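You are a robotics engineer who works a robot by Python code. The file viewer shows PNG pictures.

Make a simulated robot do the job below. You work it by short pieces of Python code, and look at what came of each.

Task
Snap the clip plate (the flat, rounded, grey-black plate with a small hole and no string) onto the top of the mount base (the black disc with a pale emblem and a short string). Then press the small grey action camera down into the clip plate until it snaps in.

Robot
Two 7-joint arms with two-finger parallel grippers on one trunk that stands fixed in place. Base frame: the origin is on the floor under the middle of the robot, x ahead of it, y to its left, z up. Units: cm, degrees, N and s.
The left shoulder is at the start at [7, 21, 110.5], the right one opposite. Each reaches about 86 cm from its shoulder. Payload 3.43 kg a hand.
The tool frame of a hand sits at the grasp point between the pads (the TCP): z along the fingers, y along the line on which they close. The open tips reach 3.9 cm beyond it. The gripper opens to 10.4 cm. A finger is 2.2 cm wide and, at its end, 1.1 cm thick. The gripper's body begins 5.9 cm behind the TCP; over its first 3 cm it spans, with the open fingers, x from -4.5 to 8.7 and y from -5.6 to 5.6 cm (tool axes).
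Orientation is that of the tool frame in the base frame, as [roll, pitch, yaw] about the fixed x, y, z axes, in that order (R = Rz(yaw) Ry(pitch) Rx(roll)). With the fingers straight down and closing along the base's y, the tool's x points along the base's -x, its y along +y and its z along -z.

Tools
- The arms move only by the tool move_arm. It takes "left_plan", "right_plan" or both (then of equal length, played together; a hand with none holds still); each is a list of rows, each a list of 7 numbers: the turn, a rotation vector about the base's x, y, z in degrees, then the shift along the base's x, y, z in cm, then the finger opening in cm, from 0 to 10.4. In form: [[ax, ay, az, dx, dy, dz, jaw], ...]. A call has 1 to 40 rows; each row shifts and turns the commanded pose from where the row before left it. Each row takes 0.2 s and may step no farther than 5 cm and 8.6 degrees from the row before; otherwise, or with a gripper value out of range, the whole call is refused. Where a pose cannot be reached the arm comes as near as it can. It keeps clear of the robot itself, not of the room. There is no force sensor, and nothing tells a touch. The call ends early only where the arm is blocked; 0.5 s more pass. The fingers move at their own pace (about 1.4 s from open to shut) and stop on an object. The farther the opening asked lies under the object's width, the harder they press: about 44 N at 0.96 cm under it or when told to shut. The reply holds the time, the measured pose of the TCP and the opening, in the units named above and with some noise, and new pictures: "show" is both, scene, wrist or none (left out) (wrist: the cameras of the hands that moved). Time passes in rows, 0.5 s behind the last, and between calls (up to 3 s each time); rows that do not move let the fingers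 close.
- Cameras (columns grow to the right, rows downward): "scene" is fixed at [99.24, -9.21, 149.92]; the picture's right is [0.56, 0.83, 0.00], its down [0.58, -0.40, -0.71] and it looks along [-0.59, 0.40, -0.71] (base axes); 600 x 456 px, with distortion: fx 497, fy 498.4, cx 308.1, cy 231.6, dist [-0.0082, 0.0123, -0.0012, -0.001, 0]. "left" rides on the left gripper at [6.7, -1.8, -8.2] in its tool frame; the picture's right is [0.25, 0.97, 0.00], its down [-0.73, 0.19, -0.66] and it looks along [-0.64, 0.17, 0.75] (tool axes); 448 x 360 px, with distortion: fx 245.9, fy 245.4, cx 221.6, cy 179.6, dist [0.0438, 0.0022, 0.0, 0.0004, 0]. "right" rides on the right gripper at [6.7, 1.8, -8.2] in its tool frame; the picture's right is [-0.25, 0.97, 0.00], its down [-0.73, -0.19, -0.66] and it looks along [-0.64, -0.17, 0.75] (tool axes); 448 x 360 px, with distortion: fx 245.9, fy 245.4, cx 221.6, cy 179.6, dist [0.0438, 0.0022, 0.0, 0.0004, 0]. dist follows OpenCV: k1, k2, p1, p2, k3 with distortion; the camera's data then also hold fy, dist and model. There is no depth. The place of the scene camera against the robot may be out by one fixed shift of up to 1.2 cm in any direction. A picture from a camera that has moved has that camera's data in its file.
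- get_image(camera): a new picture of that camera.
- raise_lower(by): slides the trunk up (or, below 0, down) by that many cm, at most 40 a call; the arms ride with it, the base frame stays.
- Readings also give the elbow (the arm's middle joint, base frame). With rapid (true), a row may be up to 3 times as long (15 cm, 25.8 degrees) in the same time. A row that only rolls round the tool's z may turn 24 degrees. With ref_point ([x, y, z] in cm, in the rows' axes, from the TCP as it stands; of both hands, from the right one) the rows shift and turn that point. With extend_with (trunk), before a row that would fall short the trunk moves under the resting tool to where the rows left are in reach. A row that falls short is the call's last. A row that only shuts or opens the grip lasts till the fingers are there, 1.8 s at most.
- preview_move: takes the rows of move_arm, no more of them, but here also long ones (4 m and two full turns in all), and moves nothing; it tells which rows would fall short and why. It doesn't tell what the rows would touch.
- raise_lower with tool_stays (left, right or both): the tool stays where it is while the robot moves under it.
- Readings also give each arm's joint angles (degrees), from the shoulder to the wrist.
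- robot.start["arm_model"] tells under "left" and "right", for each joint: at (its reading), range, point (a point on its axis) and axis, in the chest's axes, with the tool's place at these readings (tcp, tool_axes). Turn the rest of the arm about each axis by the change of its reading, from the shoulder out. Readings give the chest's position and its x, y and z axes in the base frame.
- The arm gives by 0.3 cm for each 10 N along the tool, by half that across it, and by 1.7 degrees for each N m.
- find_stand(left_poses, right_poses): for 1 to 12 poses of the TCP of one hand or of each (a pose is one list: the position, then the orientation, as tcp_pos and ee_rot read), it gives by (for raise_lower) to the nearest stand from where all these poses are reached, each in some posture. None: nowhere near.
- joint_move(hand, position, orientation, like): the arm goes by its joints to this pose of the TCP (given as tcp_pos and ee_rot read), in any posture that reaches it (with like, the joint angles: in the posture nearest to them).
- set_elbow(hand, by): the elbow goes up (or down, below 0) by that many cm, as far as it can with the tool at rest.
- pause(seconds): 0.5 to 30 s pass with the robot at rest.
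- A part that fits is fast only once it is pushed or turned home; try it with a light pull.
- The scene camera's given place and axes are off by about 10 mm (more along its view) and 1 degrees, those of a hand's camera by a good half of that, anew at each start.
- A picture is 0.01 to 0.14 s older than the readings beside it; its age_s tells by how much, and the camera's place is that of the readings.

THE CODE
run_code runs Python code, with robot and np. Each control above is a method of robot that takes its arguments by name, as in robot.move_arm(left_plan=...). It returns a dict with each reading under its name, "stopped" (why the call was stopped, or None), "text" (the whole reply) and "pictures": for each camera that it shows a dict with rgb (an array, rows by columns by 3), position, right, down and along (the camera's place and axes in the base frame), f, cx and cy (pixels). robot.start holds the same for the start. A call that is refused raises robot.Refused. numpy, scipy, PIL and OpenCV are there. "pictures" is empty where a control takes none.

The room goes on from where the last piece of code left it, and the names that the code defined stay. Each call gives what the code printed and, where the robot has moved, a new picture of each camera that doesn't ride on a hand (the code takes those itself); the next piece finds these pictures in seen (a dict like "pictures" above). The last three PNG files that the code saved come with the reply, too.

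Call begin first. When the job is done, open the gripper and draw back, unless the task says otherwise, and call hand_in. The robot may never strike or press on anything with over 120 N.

Request:
begin()

```text
The code runs in /workdir/runs/start0.
time: 0.0
left_tcp_pos: [36.42, 41.54, 108.1]
left_ee_rot: [-179.9, -0.2, 180.0]
left_finger_gap: 10.39
left_joint angles: [-3.6, 138.0, 10.5, 113.8, -69.7, 44.5, 128.5]
left_elbow: [12.0, 44.43, 137.18]
right_tcp_pos: [37.7, 0.65, 104.67]
right_ee_rot: [-180.0, -0.1, 180.0]
right_finger_gap: 10.39
right_joint angles: [137.9, 7.9, -103.5, 114.3, -62.3, 40.1, -159.3]
right_elbow: [31.3, -22.84, 136.54]
trunk travel left (down, up): [-60.0, 34.0]
chest position: [0.23, 0.14, 110.57]
chest axes: [[1.0, 0.0, -0.0028], [0.0, 1.0, -0.0016], [0.0028, 0.0016, 1.0]]
at 0 s; pictures: scene
```

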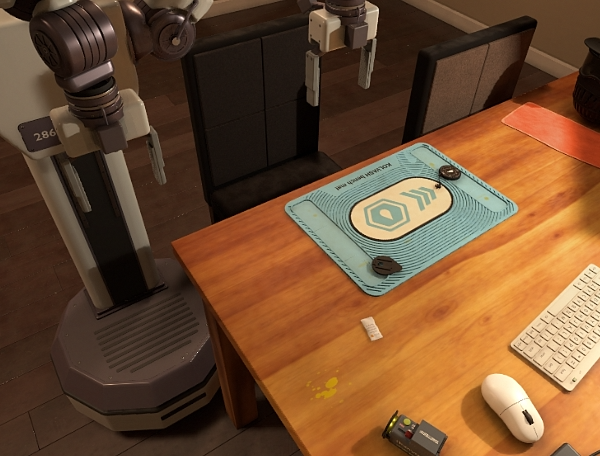

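```python
from PIL import Image
import cv2, json
print(robot.start.keys())
for k,v in robot.start.items():
    if k not in('pictures',): print(k, v)
def save(p,name,scale=2):
    im=Image.fromarray(p['rgb']); im=im.resize((im.width*scale,im.height*scale),Image.LANCZOS); im.save(name)
for c in ['scene','left','right']:
    r=robot.get_image(camera=c)
    p=r['pictures'][c]
    print(c,{k:v for k,v in p.items() if k!='rgb'})
    save(p,c+'.png')
```

```text
dict_keys(['stopped', 'text', 'time', 'left_tcp_pos', 'left_ee_rot', 'left_finger_gap', 'left_joint angles', 'left_elbow', 'right_tcp_pos', 'right_ee_rot', 'right_finger_gap', 'right_joint angles', 'right_elbow', 'trunk travel left (down, up)', 'chest position', 'chest axes', 'pictures', 'arm_model'])
stopped None
text time: 0.0
left_tcp_pos: [36.42, 41.54, 108.1]
left_ee_rot: [-179.9, -0.2, 180.0]
left_finger_gap: 10.39
left_joint angles: [-3.6, 138.0, 10.5, 113.8, -69.7, 44.5, 128.5]
left_elbow: [12.0, 44.43, 137.18]
right_tcp_pos: [37.7, 0.65, 104.67]
right_ee_rot: [-180.0, -0.1, 180.0]
right_finger_gap: 10.39
right_joint angles: [137.9, 7.9, -103.5, 114.3, -62.3, 40.1, -159.3]
right_elbow: [31.3, -22.84, 136.54]
trunk travel left (down, up): [-60.0, 34.0]
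chest position: [0.23, 0.14, 110.57]
chest axes: [[1.0, 0.0, -0.0028], [0.0, 1.0, -0.0016], [0.0028, 0.0016, 1.0]]
time 0.0
left_tcp_pos [36.42, 41.54, 108.1]
left_ee_rot [-179.9, -0.2, 180.0]
left_finger_gap 10.39
left_joint angles [-3.6, 138.0, 10.5, 113.8, -69.7, 44.5, 128.5]
left_elbow [12.0, 44.43, 137.18]
right_tcp_pos [37.7, 0.65, 104.67]
right_ee_rot [-180.0, -0.1, 180.0]
right_finger_gap 10.39
right_joint angles [137.9, 7.9, -103.5, 114.3, -62.3, 40.1, -159.3]
right_elbow [31.3, -22.84, 136.54]
trunk travel left (down, up) [-60.0, 34.0]
chest position [0.23, 0.14, 110.57]
chest axes [[1.0, 0.0, -0.0028], [0.0, 1.0, -0.0016], [0.0028, 0.0016, 1.0]]
arm_model {'left': {'at': [-3.63, 138.01, 10.47, 113.85, -69.7, 44.51, 128.54], 'range': [[-66.0, 170.0], [-23.0, 147.0], [-147.0, 147.0], [2.0, 144.0], [-84.0, 84.0], [-115.0, 115.0], [-172.0, 172.0]], 'point': [[6.69, 13.7, 0.07], [6.69, 20.77, 0.08], [7.17, 27.89, 7.99], [11.28, 44.08, 26.65], [32.39, 36.98, 23.34], [35.73, 41.15, 17.96], [35.75, 41.16, 12.46]], 'axis': [[0.0, -1.0, -0.0016], [0.9982, 0.0001, -0.0605], [-0.045, -0.6678, -0.743], [0.1415, 0.7319, -0.6665], [-0.441, -0.5562, -0.7044], [-0.7822, 0.6231, -0.0023], [-0.0048, -0.0022, 1.0]], 'slides': [False, False, False, False, False, False, False], 'tcp': [35.82, 41.19, -1.99], 'tool_axes': [[-1.0, 0.0, -0.0048], [0.0, 1.0, 0.0022], [0.0048, 0.0022, -1.0]]}, 'right': {'at': [137.89, 7.94, -103.5, 114.32, -62.35, 40.1, -159.27], 'range': [[-66.0, 170.0], [-23.0, 147.0], [-147.0, 147.0], [2.0, 144.0], [-84.0, 84.0], [-115.0, 115.0], [-172.0, 172.0]], 'point': [[6.69, -14.06, 0.02], [6.69, -21.13, 0.01], [13.74, -22.62, 7.85], [31.0, -23.16, 25.99], [32.42, -1.48, 20.08], [37.02, 0.26, 14.32], [37.05, 0.28, 8.82]], 'axis': [[0.0, -1.0, -0.0016], [0.7437,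 0.0011, -0.6685], [0.6621, -0.1393, 0.7364], [-0.7016, 0.23, 0.6744], [0.7118, 0.2696, 0.6486], [-0.3546, 0.935, 0.0004], [0.0053, 0.0025, -1.0]], 'slides': [False, False, False, False, False, False, False], 'tcp': [37.12, 0.31, -5.63], 'tool_axes': [[-1.0, -0.0006, -0.0053], [-0.0006, 1.0, 0.0025], [0.0053, 0.0025, -1.0]]}}
scene {'position': array([ 99.24,  -9.21, 149.92]), 'right': array([0.5626, 0.8267, 0.    ]), 'down': array([ 0.5831, -0.3969, -0.7089]), 'along': array([-0.586 ,  0.3988, -0.7053]), 'f': 497.0, 'cx': 308.1, 'cy': 231.6, 'fy': 498.4, 'dist': array([-0.0082,  0.0123, -0.0012, -0.001 ,  0.    ]), 'model': 'radial', 'age_s': 0.091}
left {'position': array([ 29.76,  39.81, 116.3 ]), 'right': array([-2.520e-01,  9.677e-01, -2.000e-04]), 'down': array([0.7309, 0.1905, 0.6554]), 'along': array([ 0.6343,  0.1651, -0.7553]), 'f': 245.9, 'cx': 221.6, 'cy': 179.6, 'fy': 245.4, 'dist': array([0.0438, 0.0022, 0.    , 0.0004, 0.    ]), 'model': 'radial', 'age_s': 0.084}
right {'position': array([ 30.92,   2.47, 112.83]), 'right': array([ 2.545e-01,  9.670e-01, -2.000e-04]), 'down': array([ 0.7291, -0.1917,  0.657 ]), 'along': array([ 0.6354, -0.1673, -0.7538]), 'f': 245.9, 'cx': 221.6, 'cy': 179.6, 'fy': 245.4, 'dist': array([0.0438, 0.0022, 0.    , 0.0004, 0.    ]), 'model': 'radial', 'age_s': 0.062}
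at 0 s; pictures: scene.png, left.png, right.png
```

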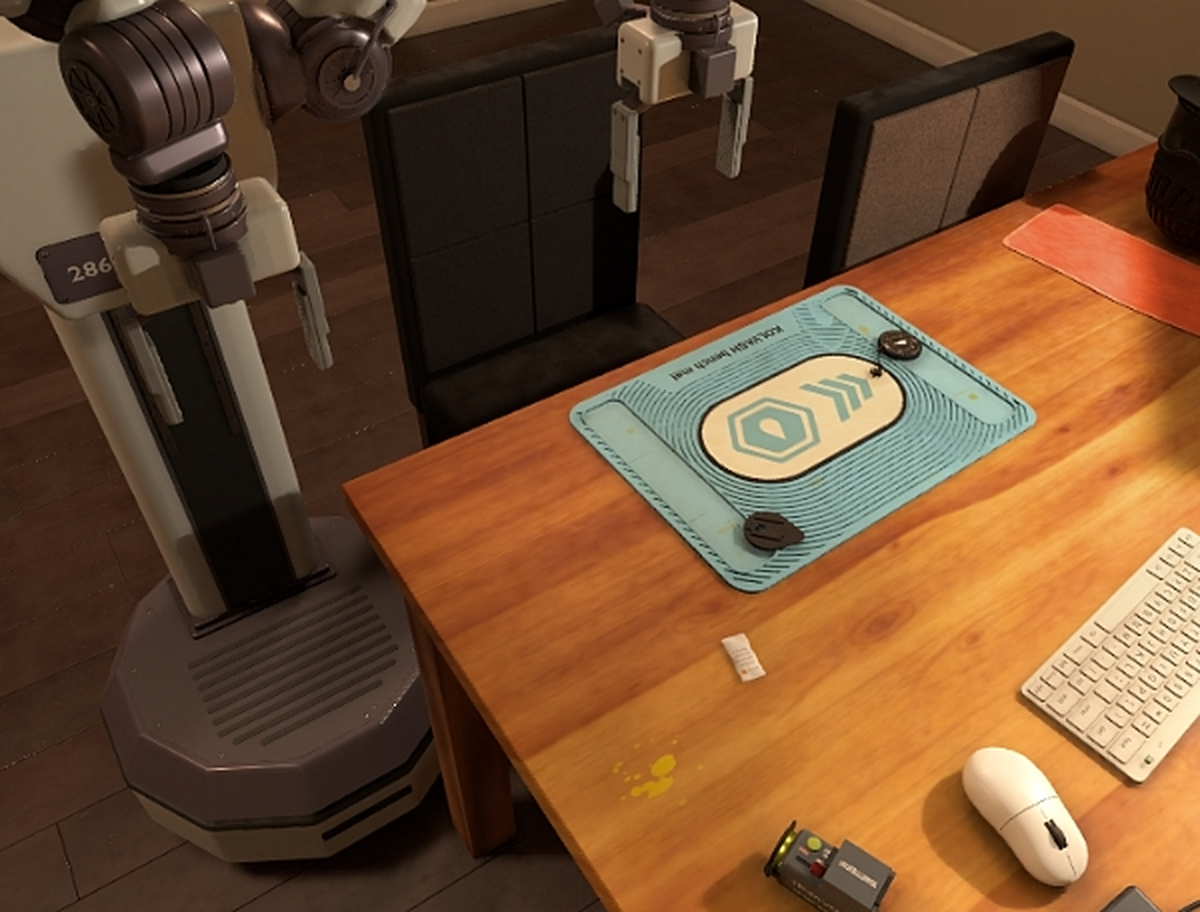

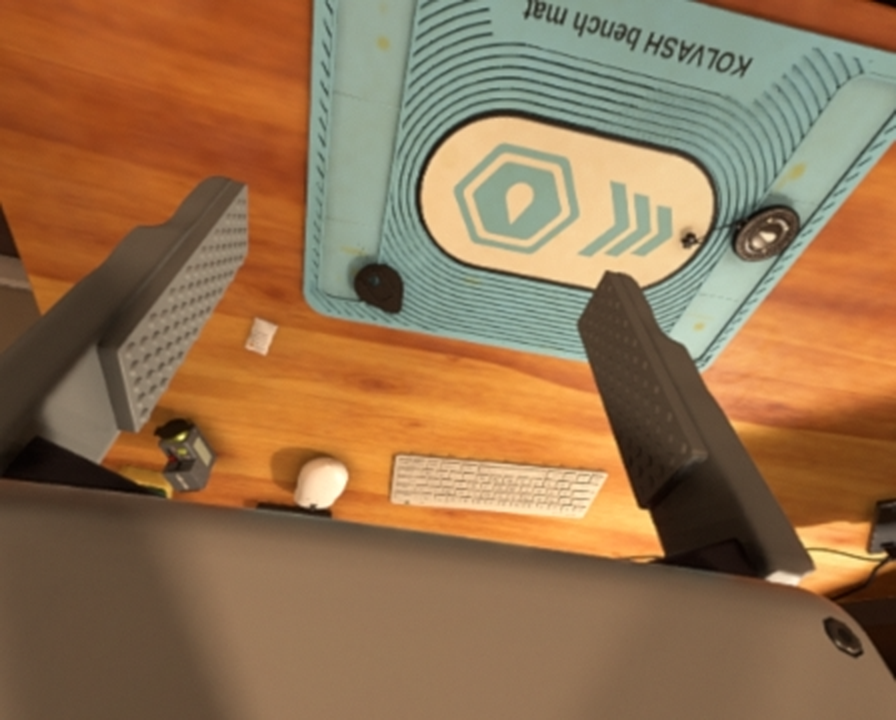

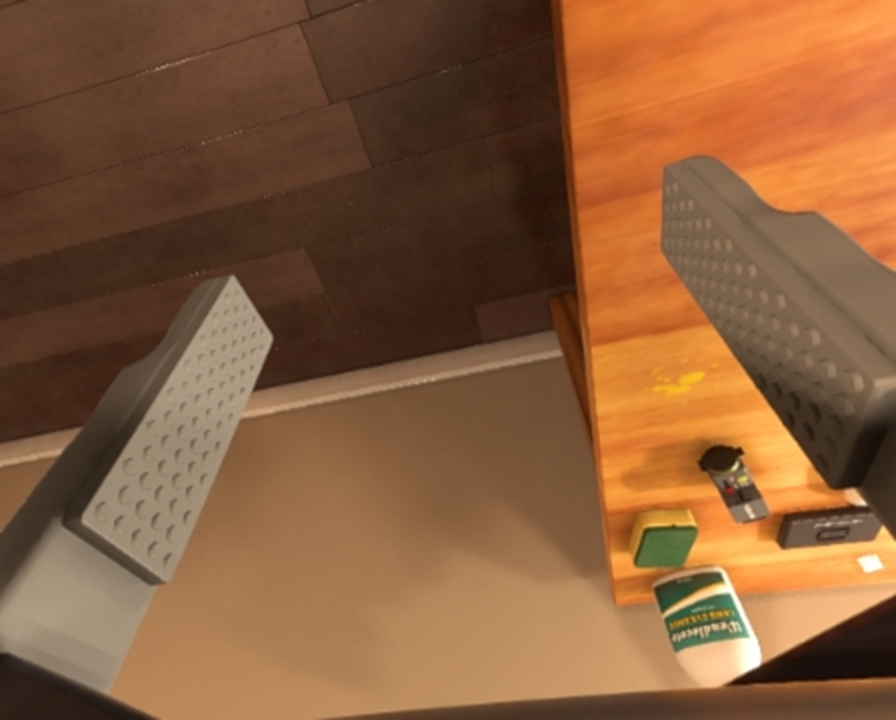

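```python
from scipy.spatial.transform import Rotation as Rot
def ray(p,u,v):
    K=np.array([[p['f'],0,p['cx']],[0,p.get('fy',p['f']),p['cy']],[0,0,1]])
    x=cv2.undistortPoints(np.array([[[u,v]]],float),K,np.array(p['dist'],float))[0,0]
    d=np.array(p['right'])*x[0]+np.array(p['down'])*x[1]+np.array(p['along'])
    return np.array(p['position'],float),d/np.linalg.norm(d)
def onz(p,u,v,z):
    o,d=ray(p,u,v); return o+d*(z-o[2])/d[2]
def tri(obs):
    A=np.zeros((3,3));b=np.zeros(3);rs=[]
    for p,u,v in obs:
        o,d=ray(p,u,v);M=np.eye(3)-np.outer(d,d);A+=M;b+=M@o;rs.append((o,M))
    X=np.linalg.solve(A,b)
    return X,[round(float(np.linalg.norm(M@(X-o))),2) for o,M in rs]
def proj(p,X):
    X=np.atleast_2d(np.array(X,float))-np.array(p['position'])
    c=np.stack([X@np.array(p['right']),X@np.array(p['down']),X@np.array(p['along'])],1)
    K=np.array([[p['f'],0,p['cx']],[0,p.get('fy',p['f']),p['cy']],[0,0,1]])
    return cv2.projectPoints(c,np.zeros(3),np.zeros(3),K,np.array(p['dist'],float))[0][:,0]
def grab(c): return robot.get_image(camera=c)['pictures'][c]
def crop(p,box,name,scale=6,gamma=1.0):
    a=p['rgb'][box[1]:box[3],box[0]:box[2]].astype(float)/255
    a=(a**gamma*255).astype(np.uint8)
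    im=Image.fromarray(a).resize(((box[2]-box[0])*scale,(box[3]-box[1])*scale),Image.BICUBIC); im.save(name)
S=grab('scene');L=grab('left');R=grab('right')
np.set_printoptions(precision=2,suppress=True)
print('plate',tri([(S,386,266),(L,189.5,143.5)]))
print('base',tri([(S,450,172),(L,383.5,116)]))
print('sachet',tri([(S,371.5,329),(L,131,168)]))
print('dev',tri([(S,412,432),(L,92,226),(R,366,240)]))
print('mouse',tri([(S,512,405),(L,161,241)]))
crop(S,(360,400,480,456),'a.png',8,0.7)
crop(S,(350,140,490,300),'b.png',6,0.7)
```

```text
plate (array([55.19, 39.82, 77.04]), [0.59, 0.59])
base (array([41.65, 70.45, 77.8 ]), [0.22, 0.22])
sachet (array([64.59, 28.96, 76.1 ]), [0.88, 0.88])
dev (array([82.99, 21.16, 79.46]), [1.06, 0.93, 0.9])
mouse (array([87.83, 37.64, 76.7 ]), [0.64, 0.64])
at 0 s; pictures: a.png, b.png
```

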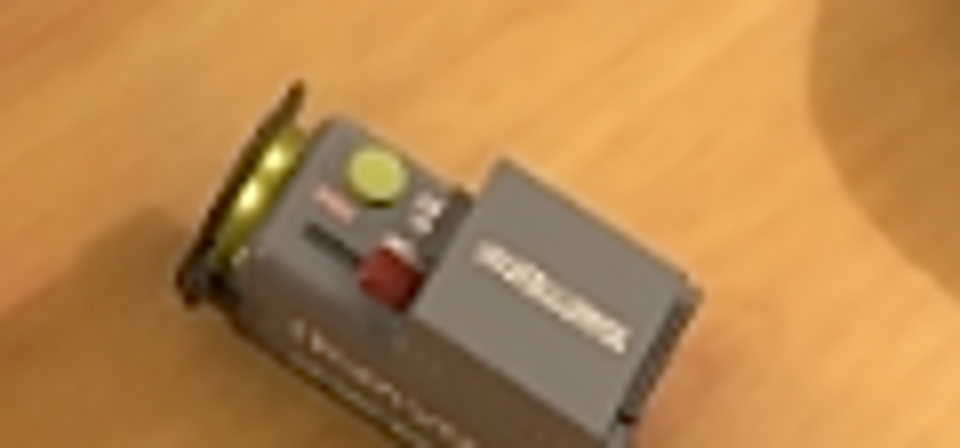

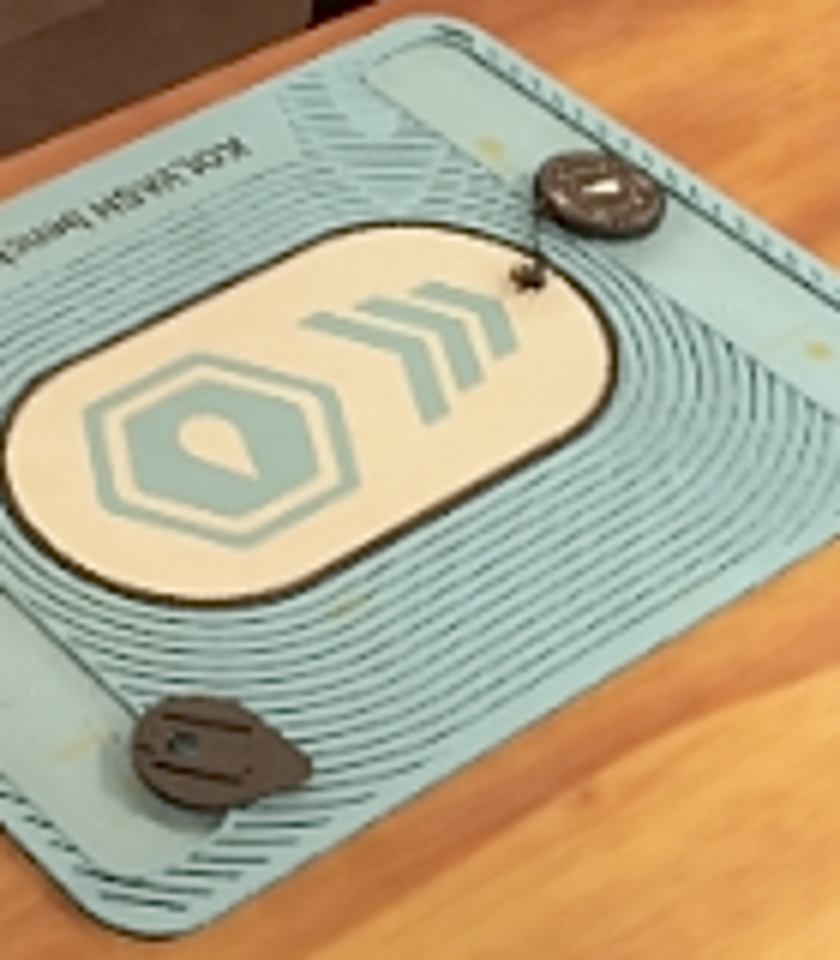

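```python
state=dict(robot.start)
def upd(r):
    for k,v in r.items():
        if k not in('pictures','text'): state[k]=v
    return r
def pose(h):
    return np.array(state[h+'_tcp_pos'],float), Rot.from_euler('xyz',state[h+'_ee_rot'],degrees=True)
def Rdown(yaw=0,tilt=0):
    # fingers down; yaw about base z (0: tool x = -base x); tilt>0 : fingers lean toward tool's -x (away from the camera side)
    R0=Rot.from_matrix(np.array([[-1,0,0],[0,1,0],[0,0,-1]],float).T)
    return Rot.from_euler('z',yaw,degrees=True)*Rot.from_euler('y',-tilt,degrees=True)*R0
jaw={'left':10.4,'right':10.4}
def rows_to(p0,R0,p1,R1,j,step=3.0,astep=6.0,n=None):
    dp=np.array(p1,float)-p0; rv=(R1*R0.inv()).as_rotvec(degrees=True)
    if n is None: n=max(1,int(np.ceil(max(np.linalg.norm(dp)/step,np.linalg.norm(rv)/astep))))
    return [list(map(float,rv/n))+list(map(float,dp/n))+[float(j)] for i in range(n)]
def report(r,h):
    print(h,'pos',r[h+'_tcp_pos'],'rot',r[h+'_ee_rot'],'gap',r[h+'_finger_gap'],'stopped',r['stopped'],'t',r.get('time'))
def goto(h,p=None,R=None,j=None,step=3.0,astep=6.0,show='none',quiet=False):
    p0,R0=pose(h)
    if p is None:p=p0
    if R is None:R=R0
    if j is not None: jaw[h]=j
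    rows=rows_to(p0,R0,p,R,jaw[h],step,astep)
    for i in range(0,len(rows),40):
        r=upd(robot.move_arm(**{h+'_plan':rows[i:i+40]},show=show))
        if r['stopped']: print(r['text']);break
    if not quiet: report(r,h)
    return r
def prev(h,p,R):
    p0,R0=pose(h)
    rows=rows_to(p0,R0,p,R,jaw[h],4.5,8)
    r=robot.preview_move(**{h+'_plan':rows}); print(r['text']); return r
print(Rdown(0,30).as_matrix())
prev('left',[83,21,80],Rdown(0,0))
prev('left',[83,21,80],Rdown(0,20))
prev('left',[55,40,80],Rdown(0,0))
prev('left',[42,70,80],Rdown(0,0))
for pp in ([83,21,80],[55,40,80],[42,70,80]):
    for hand in ('left','right'):
        try:
            print(hand,pp,robot.find_stand(**{hand+'_poses':[pp+[180,0,180]]})['text'])
        except Exception as e: print(e)
```

```text
[[-0.87  0.    0.5 ]
 [ 0.    1.    0.  ]
 [-0.5   0.   -0.87]]
left hand would fall short: row 7, 8, 9, 10, 11, 12, 13 (row 7: joint 1, 2, 5 at its end (1 is at the shoulder); short by 3.6 cm and 0.0 degrees; no clear posture reaches the last pose from here; with extend_with the robot looks for a place from which the rows are in reach)
left hand would fall short: row 8, 9, 10, 11, 12, 13 (row 8: joint 1, 2 at its end (1 is at the shoulder); short by 2.4 cm and 1.0 degrees; no clear posture reaches the last pose from here; with extend_with the robot looks for a place from which the rows are in reach)
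every row is in reach
every row is in reach
left [83, 21, 80] by: None
right [83, 21, 80] by: None
left [55, 40, 80] by: 0.0
right [55, 40, 80] by: None
left [42, 70, 80] by: -10.0
right [42, 70, 80] by: None
at 0 s; pictures: scene
```

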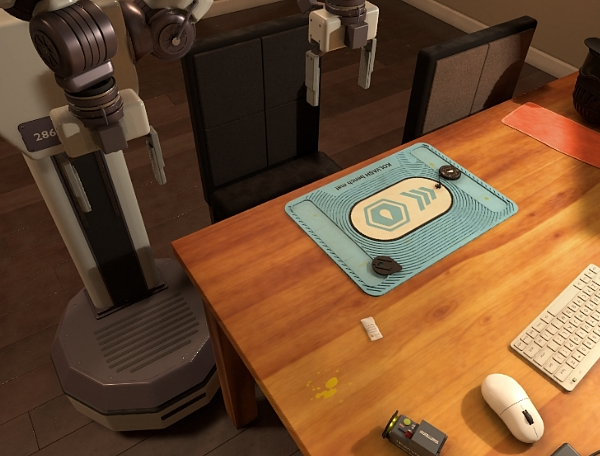

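```python
r=goto('left',[52,40,108],Rdown(0,0))
L1=grab('left');save(L1,'a.png')
r=goto('left',[48,48,108],Rdown(45,0))
L2=grab('left');save(L2,'b.png')
r=goto('left',[52,36,108],Rdown(-35,0))
L3=grab('left');save(L3,'c.png')
print(r['text'])
```

```text
left pos [51.95, 39.86, 108.14] rot [-179.9, 0.4, -180.0] gap 10.39 stopped None t 2.5
left pos [47.92, 48.03, 108.21] rot [179.6, -0.5, -134.9] gap 10.39 stopped None t 5.2
left pos [51.95, 35.96, 107.88] rot [-179.9, 0.0, 144.7] gap 10.39 stopped None t 8.3
time: 8.3
left_tcp_pos: [51.95, 35.96, 107.88]
left_ee_rot: [-179.9, 0.0, 144.7]
left_finger_gap: 10.39
left_joint angles: [-37.7, 147.1, 38.1, 79.7, -82.4, 43.9, 84.4]
left_elbow: [27.59, 38.75, 133.51]
right_tcp_pos: [37.74, 0.63, 104.72]
right_ee_rot: [-179.9, -0.2, 180.0]
right_finger_gap: 10.39
right_joint angles: [138.0, 7.9, -103.4, 114.3, -62.4, 40.3, -159.2]
right_elbow: [31.34, -22.85, 136.7]
left joints allow a turn about the tool's z of: [250.0, -80.0]
trunk travel left (down, up): [-60.0, 34.0]
chest position: [0.32, 0.01, 110.65]
chest axes: [[1.0, 0.0, -0.0037], [0.0, 1.0, -0.0011], [0.0037, 0.0011, 1.0]]
at 8 s; pictures: scene, a.png, b.png, c.png
```

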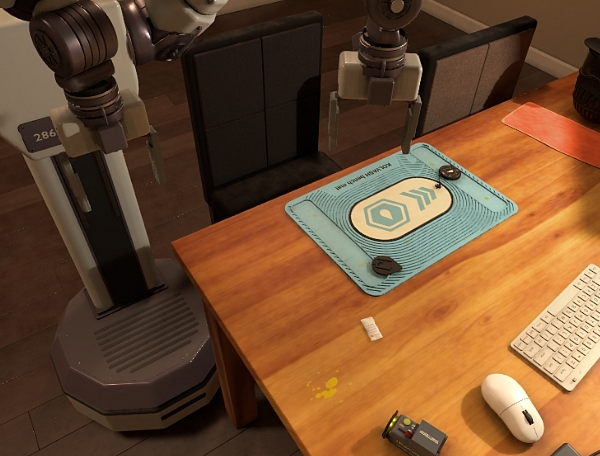

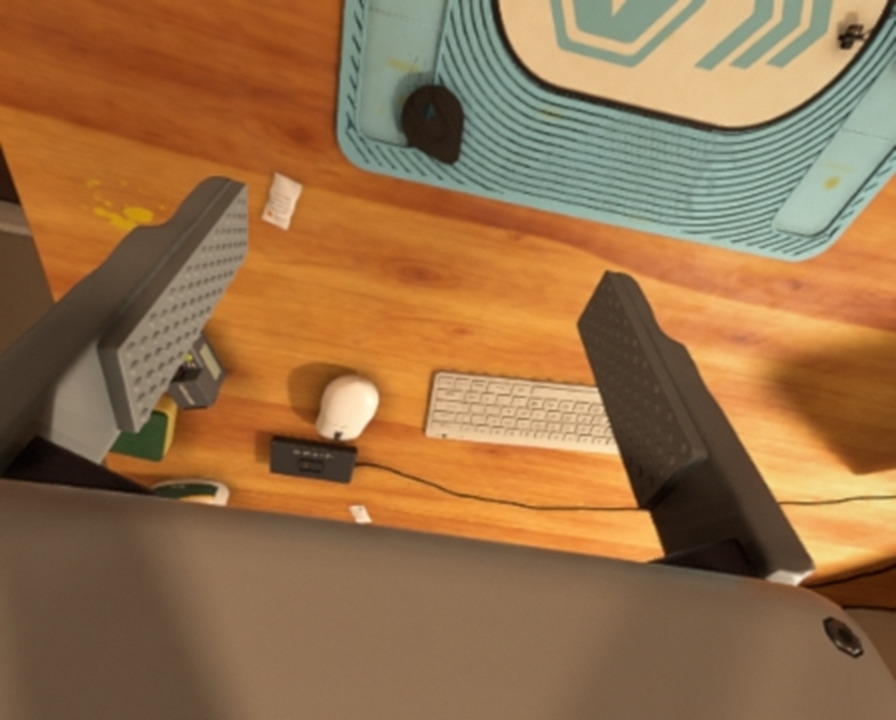

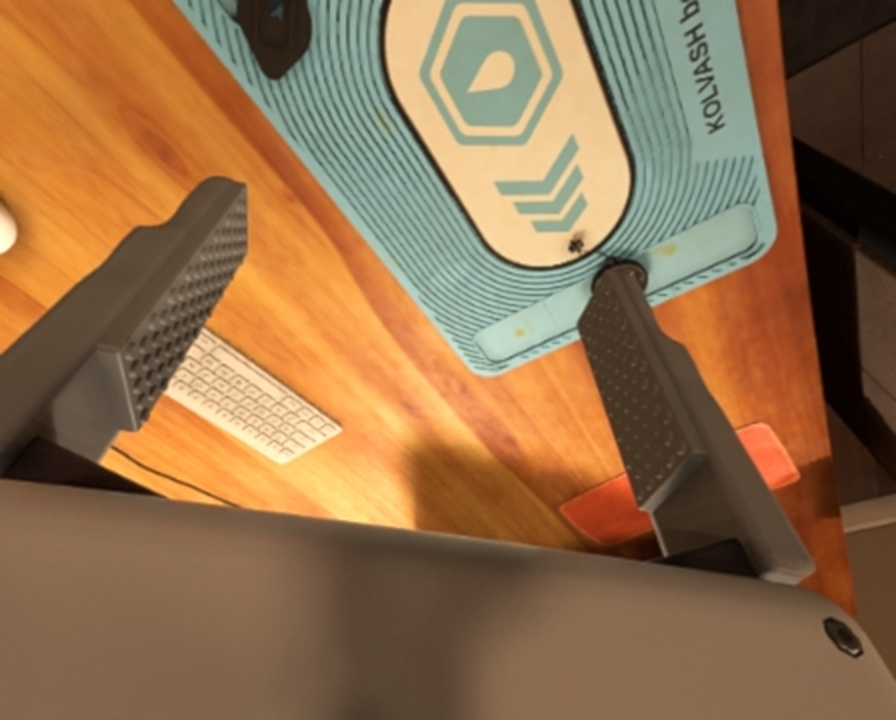

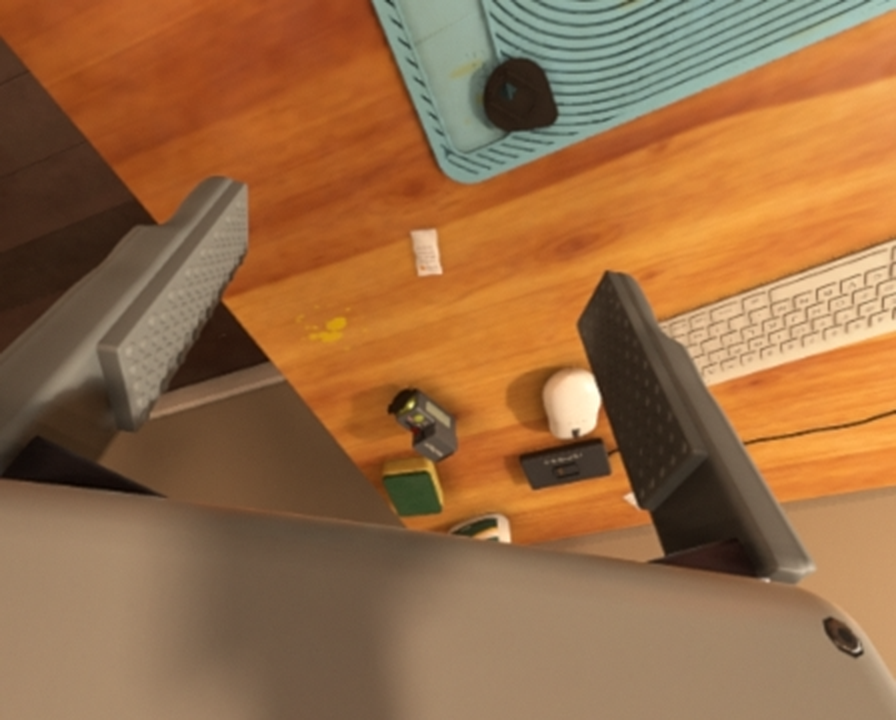

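```python
views=[]
def look(h='left',tag=''):
    r=robot.get_image(camera=h); upd(r)
    p=r['pictures'][h]; p['tcp']=np.array(state[h+'_tcp_pos'],float); p['R']=Rot.from_euler('xyz',state[h+'_ee_rot'],degrees=True); p['tag']=tag;p['hand']=h;p['gap']=state[h+'_finger_gap']
    views.append(p); return p
print(robot.get_image(camera='left').keys())
r=goto('left',[53,40,95],Rdown(0,0))
a=look(tag='plate1')
r=goto('left',[53,40,86],Rdown(0,0))
b=look(tag='plate2')
save(a,'a.png');save(b,'b.png')
u,v=proj(b,[55.2,39.8,77])[0].astype(int)
crop(b,(max(u-70,0),max(v-70,0),u+70,v+70),'c.png',6,0.5)
```

```text
dict_keys(['stopped', 'text', 'taken', 'pictures'])
left pos [53.05, 40.11, 94.86] rot [-180.0, 0.2, -179.9] gap 10.39 stopped None t 10.0
left pos [52.94, 39.97, 86.13] rot [-180.0, 0.2, -180.0] gap 10.39 stopped None t 11.8
at 12 s; pictures: scene, a.png, b.png, c.png
```

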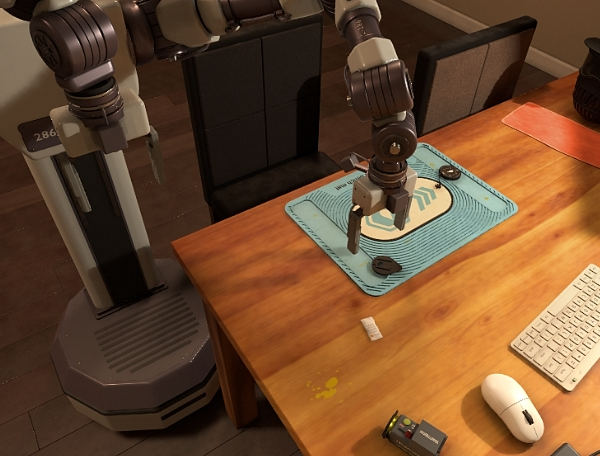

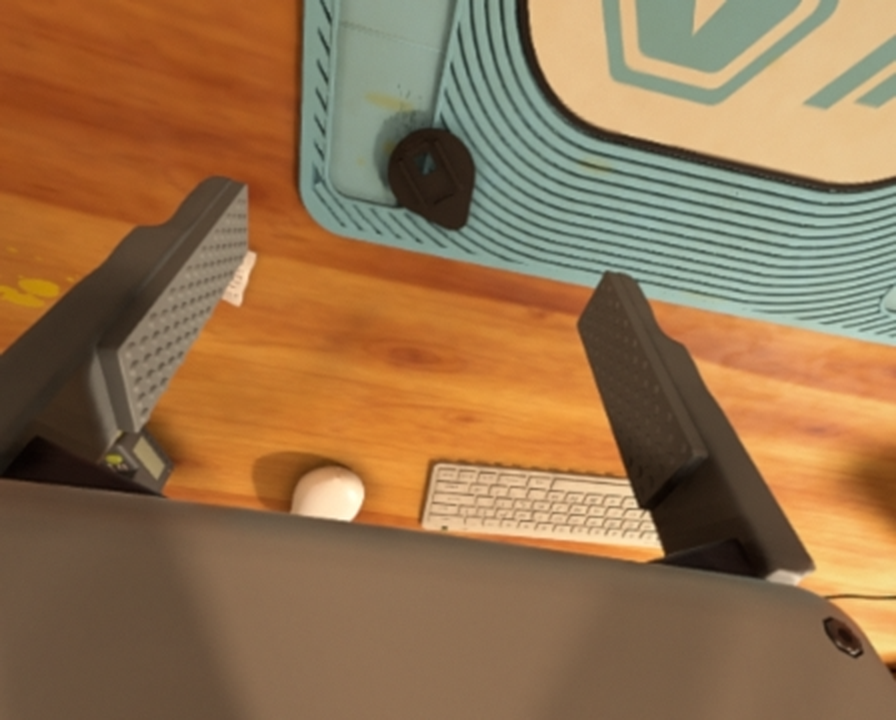

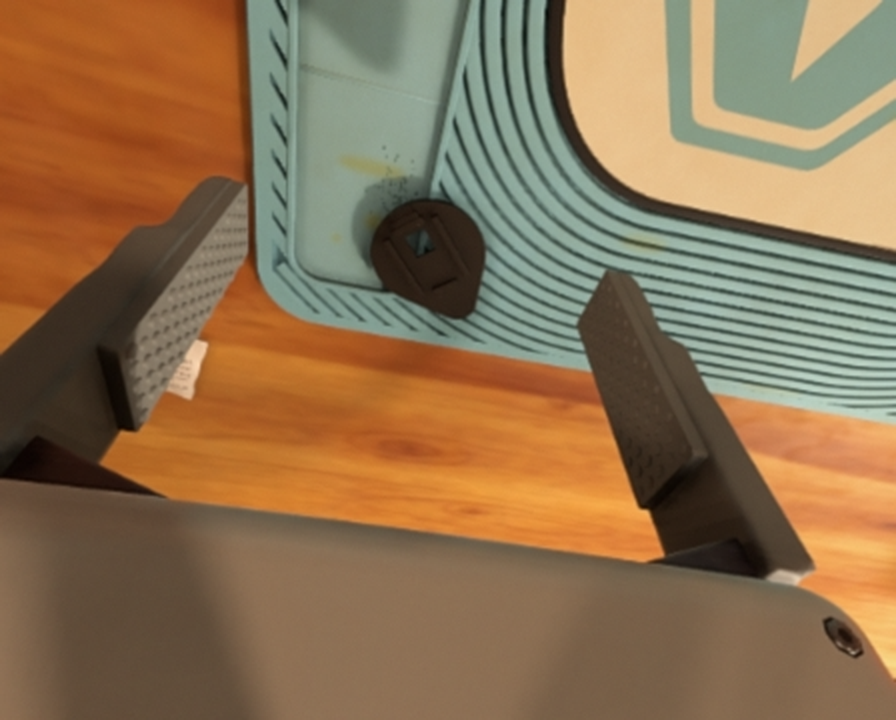

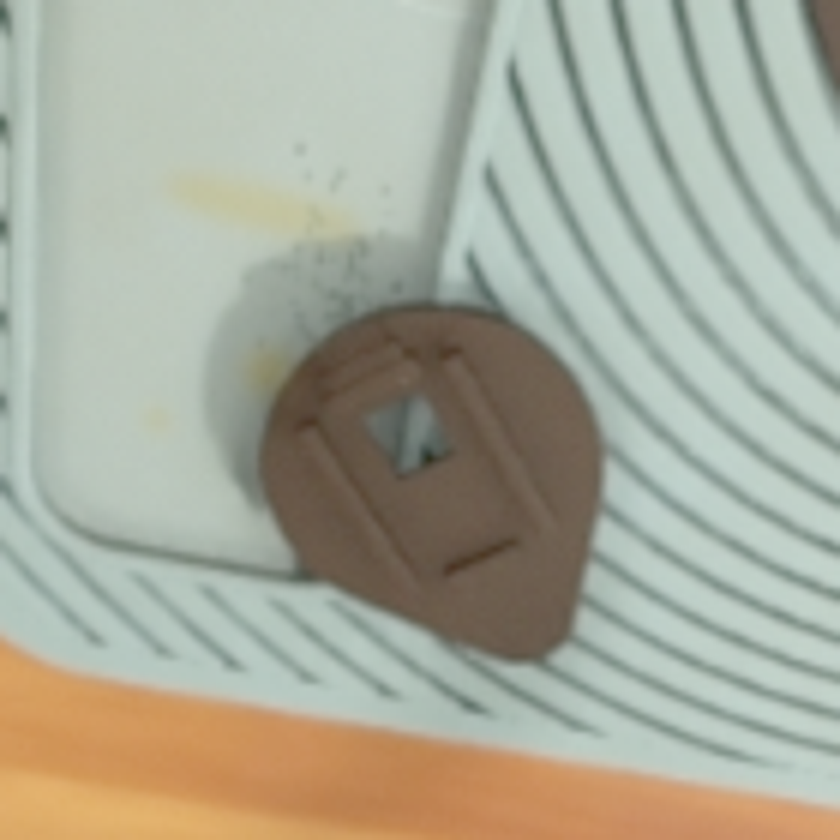

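```python
def cropat(p,X,name,half=60,scale=7,gamma=0.55):
    u,v=proj(p,X)[0].astype(int)
    H,W=p['rgb'].shape[:2]
    u=int(np.clip(u,half,W-half));v=int(np.clip(v,half,H-half))
    crop(p,(u-half,v-half,u+half,v+half),name,scale,gamma); print(name,'origin',u-half,v-half,'scale',scale)
PL=np.array([55.2,39.8,77])
r=goto('left',[53.5,38,85],Rdown(50,0))
c=look(tag='plate3'); cropat(c,PL,'a.png')
r=goto('left',[55,35,85],Rdown(90,0))
d=look(tag='plate4'); cropat(d,PL,'b.png')
r=goto('left',[52.5,43,85],Rdown(-45,0))
e=look(tag='plate5'); cropat(e,PL,'c.png')
```

```text
left pos [53.42, 38.28, 84.96] rot [179.9, -0.3, -135.0] gap 10.39 stopped None t 13.8
a.png origin 152 68 scale 7
left pos [53.64, 38.22, 85.22] rot [-179.9, -0.4, -134.8] gap 10.39 stopped None t 14.2
b.png origin 153 67 scale 7
left pos [52.46, 43.06, 85.03] rot [-179.7, 0.0, 135.3] gap 10.39 stopped None t 18.1
c.png origin 142 88 scale 7
at 18 s; pictures: scene, a.png, b.png, c.png
```

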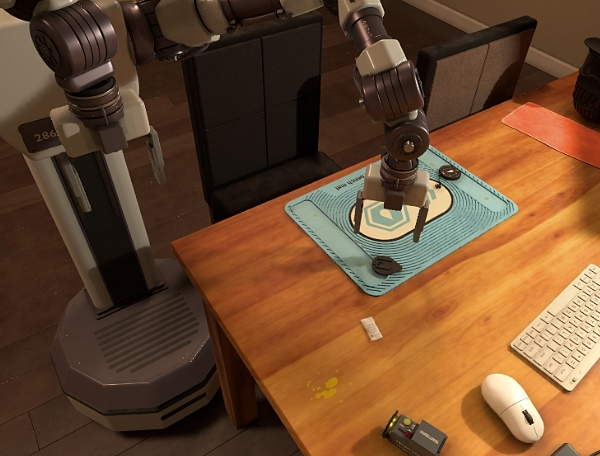

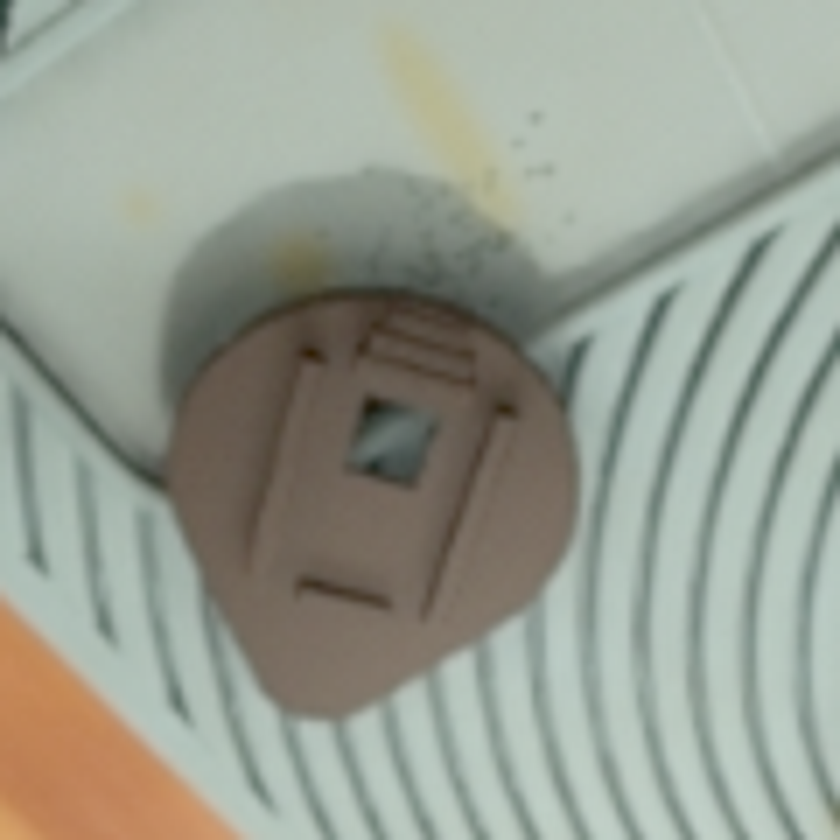

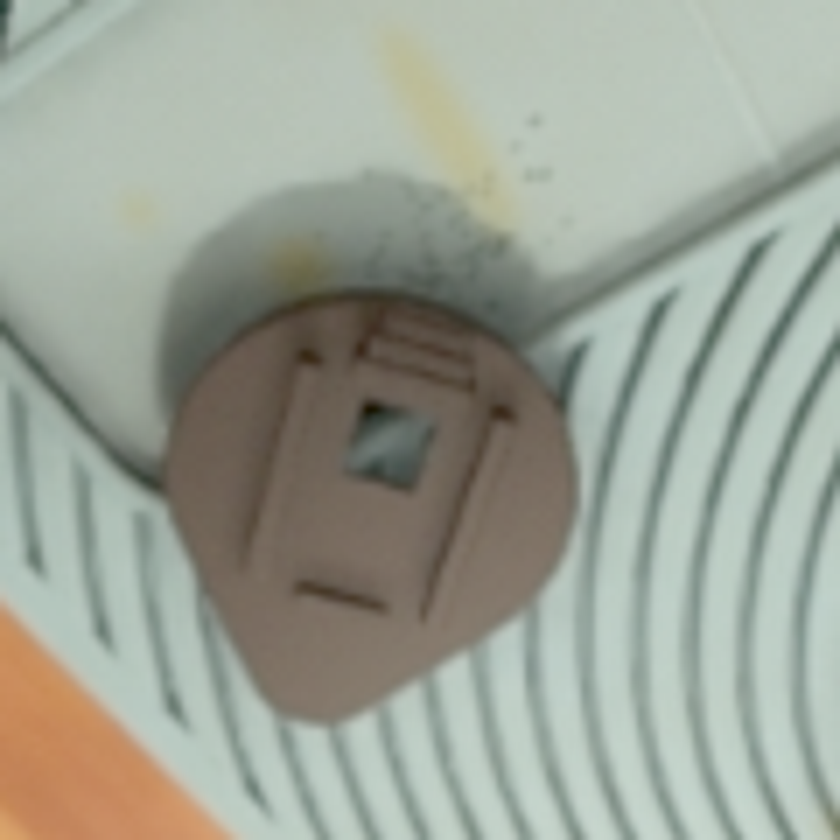

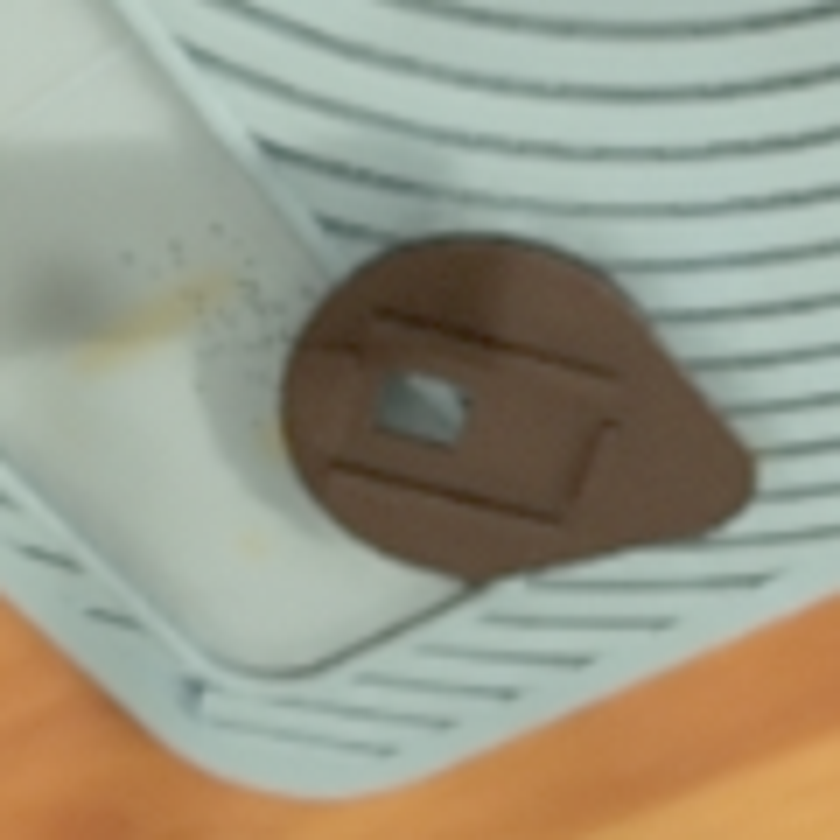

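```python
def goto(h,p=None,R=None,j=None,step=3.0,astep=6.0,show='none',quiet=False,**kw):
    p0,R0=pose(h)
    if p is None:p=p0
    if R is None:R=R0
    if j is not None: jaw[h]=j
    rows=rows_to(p0,R0,p,R,jaw[h],step,astep)
    for i in range(0,len(rows),40):
        r=upd(robot.move_arm(**{h+'_plan':rows[i:i+40]},show=show,**kw))
        if r['stopped']: break
    p1,R1=pose(h)
    e=np.linalg.norm(p1-np.array(p)); ea=np.degrees((R1*R.inv()).magnitude())
    if not quiet: report(r,h)
    if r['stopped'] or e>0.6 or ea>1.5: print('!! err',round(e,2),round(ea,1)); print(r['text'])
    return r
BS=np.array([41.65,70.45,77.5])
r=goto('left',[48,52,92],Rdown(0,0))
look(tag='mid')
r=goto('left',[40,69,94],Rdown(0,0))
a=look(tag='base1'); save(a,'a.png')
r=goto('left',[39.5,69.5,85],Rdown(0,0))
b=look(tag='base2'); save(b,'b.png');cropat(b,BS+[0,-2,0],'c.png',75,6)
```

```text
left pos [47.99, 52.14, 92.05] rot [-179.9, 0.2, 179.7] gap 10.39 stopped None t 20.1
left pos [39.98, 68.86, 93.81] rot [179.5, 0.0, -179.8] gap 10.39 stopped None t 22.8
left pos [39.54, 69.5, 85.19] rot [-180.0, -0.4, 180.0] gap 10.39 stopped None t 24.5
c.png origin 121 51 scale 6
at 25 s; pictures: scene, a.png, b.png, c.png
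```

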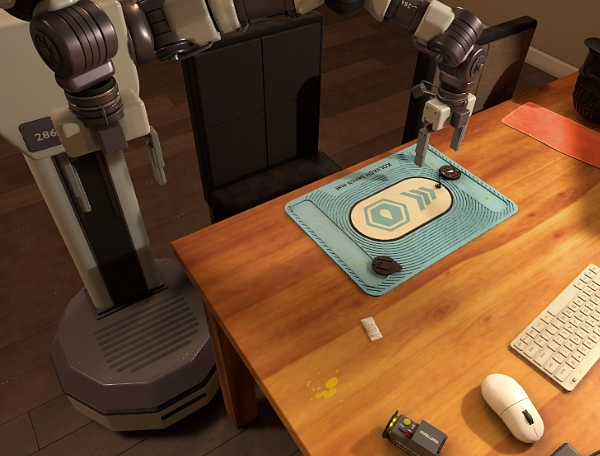

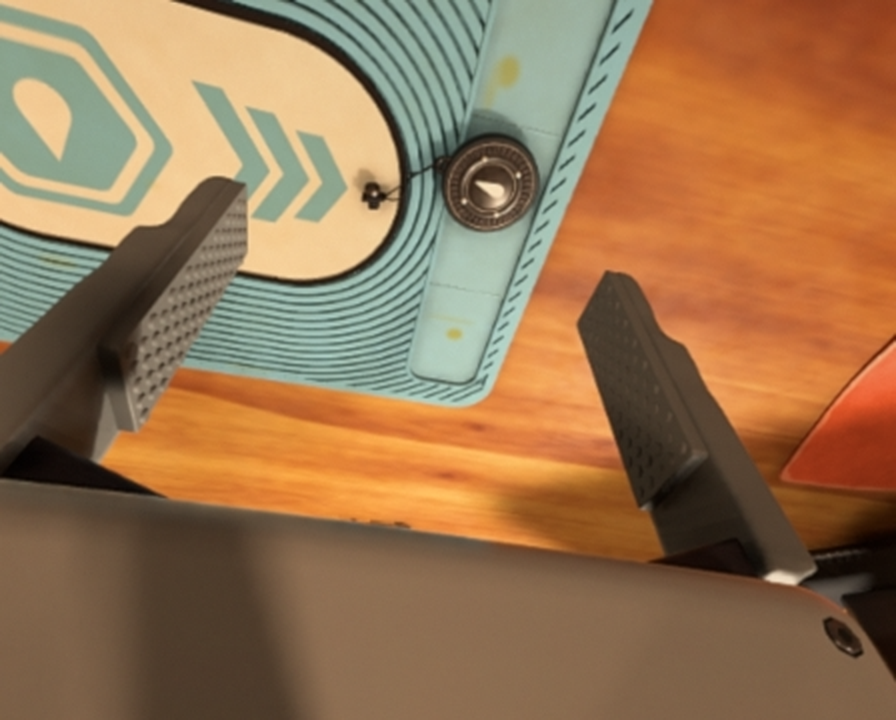

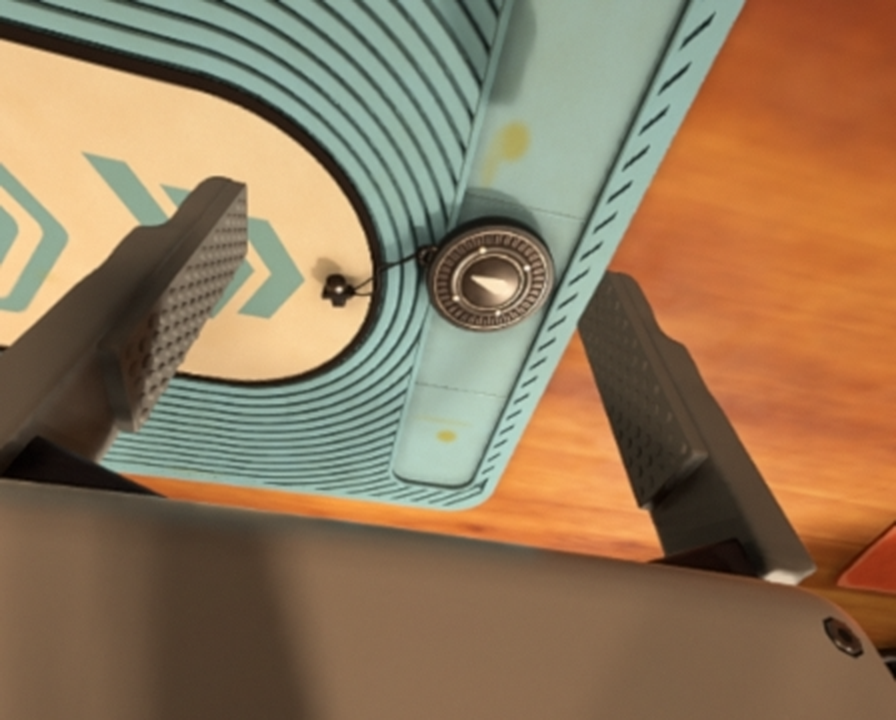

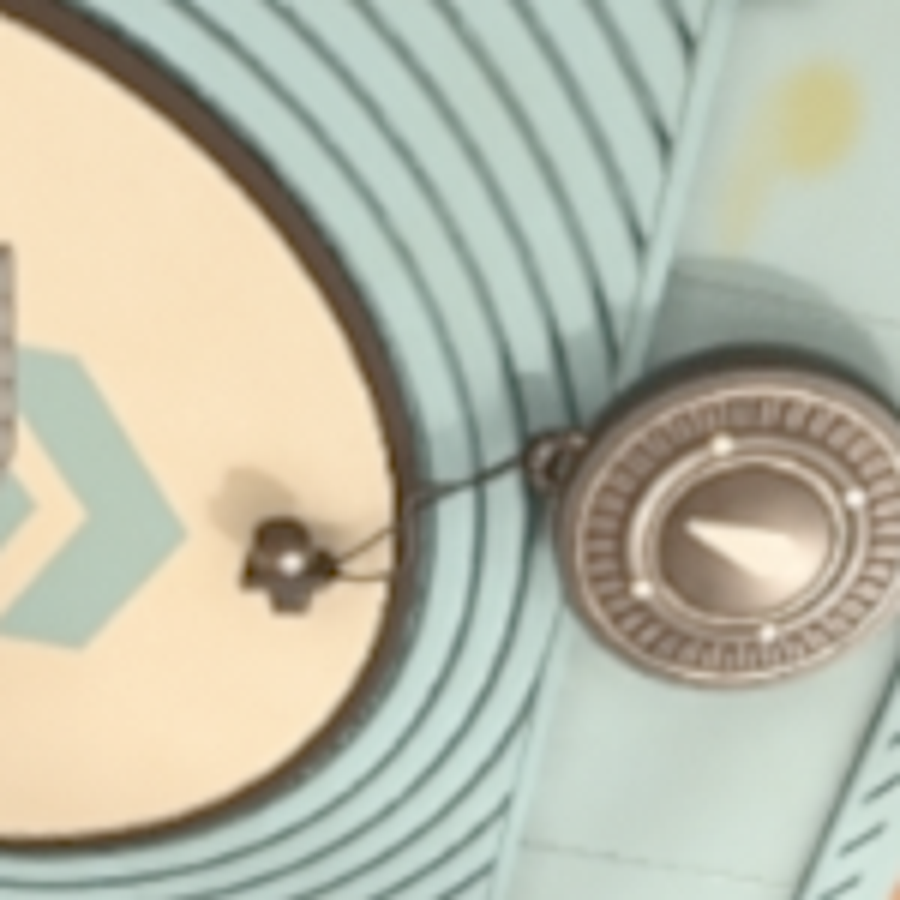

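```python
r=goto('left',[40.5,69.5,83.5],Rdown(40,0))
c=look(tag='base3'); cropat(c,BS,'a.png')
r=goto('left',[40.5,71.5,83.5],Rdown(-50,0))
d=look(tag='base4'); cropat(d,BS,'b.png')
r=goto('left',[42,72.5,83.5],Rdown(-100,0))
e=look(tag='base5'); cropat(e,BS,'c.png')
print(r['text'])
```

```text
left pos [40.5, 69.44, 83.46] rot [179.9, -0.1, -140.0] gap 10.39 stopped None t 26.4
a.png origin 157 73 scale 7
left pos [40.59, 71.69, 83.36] rot [-179.5, 0.2, 129.8] gap 10.39 stopped None t 29.8
b.png origin 158 77 scale 7
left pos [41.94, 72.5, 83.66] rot [179.9, 0.2, 80.0] gap 10.39 stopped None t 32.1
c.png origin 153 80 scale 7
time: 32.1
left_tcp_pos: [41.94, 72.5, 83.66]
left_ee_rot: [179.9, 0.2, 80.0]
left_finger_gap: 10.39
left_joint angles: [-63.1, 126.3, -17.5, 47.6, -7.9, 57.6, 17.7]
left_elbow: [26.43, 49.99, 117.12]
right_tcp_pos: [37.67, 0.64, 104.67]
right_ee_rot: [-179.9, -0.2, 180.0]
right_finger_gap: 10.39
right_joint angles: [137.8, 8.1, -103.4, 114.6, -62.3, 40.0, -159.1]
right_elbow: [31.33, -23.03, 136.26]
left joints allow a turn about the tool's z of: [210.0, -170.0]
trunk travel left (down, up): [-60.0, 34.0]
chest position: [0.39, 0.3, 110.54]
chest axes: [[1.0, 0.0, -0.0032], [0.0, 1.0, -0.0026], [0.0032, 0.0026, 1.0]]
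at 32 s; pictures: scene, a.png, b.png, c.png
```

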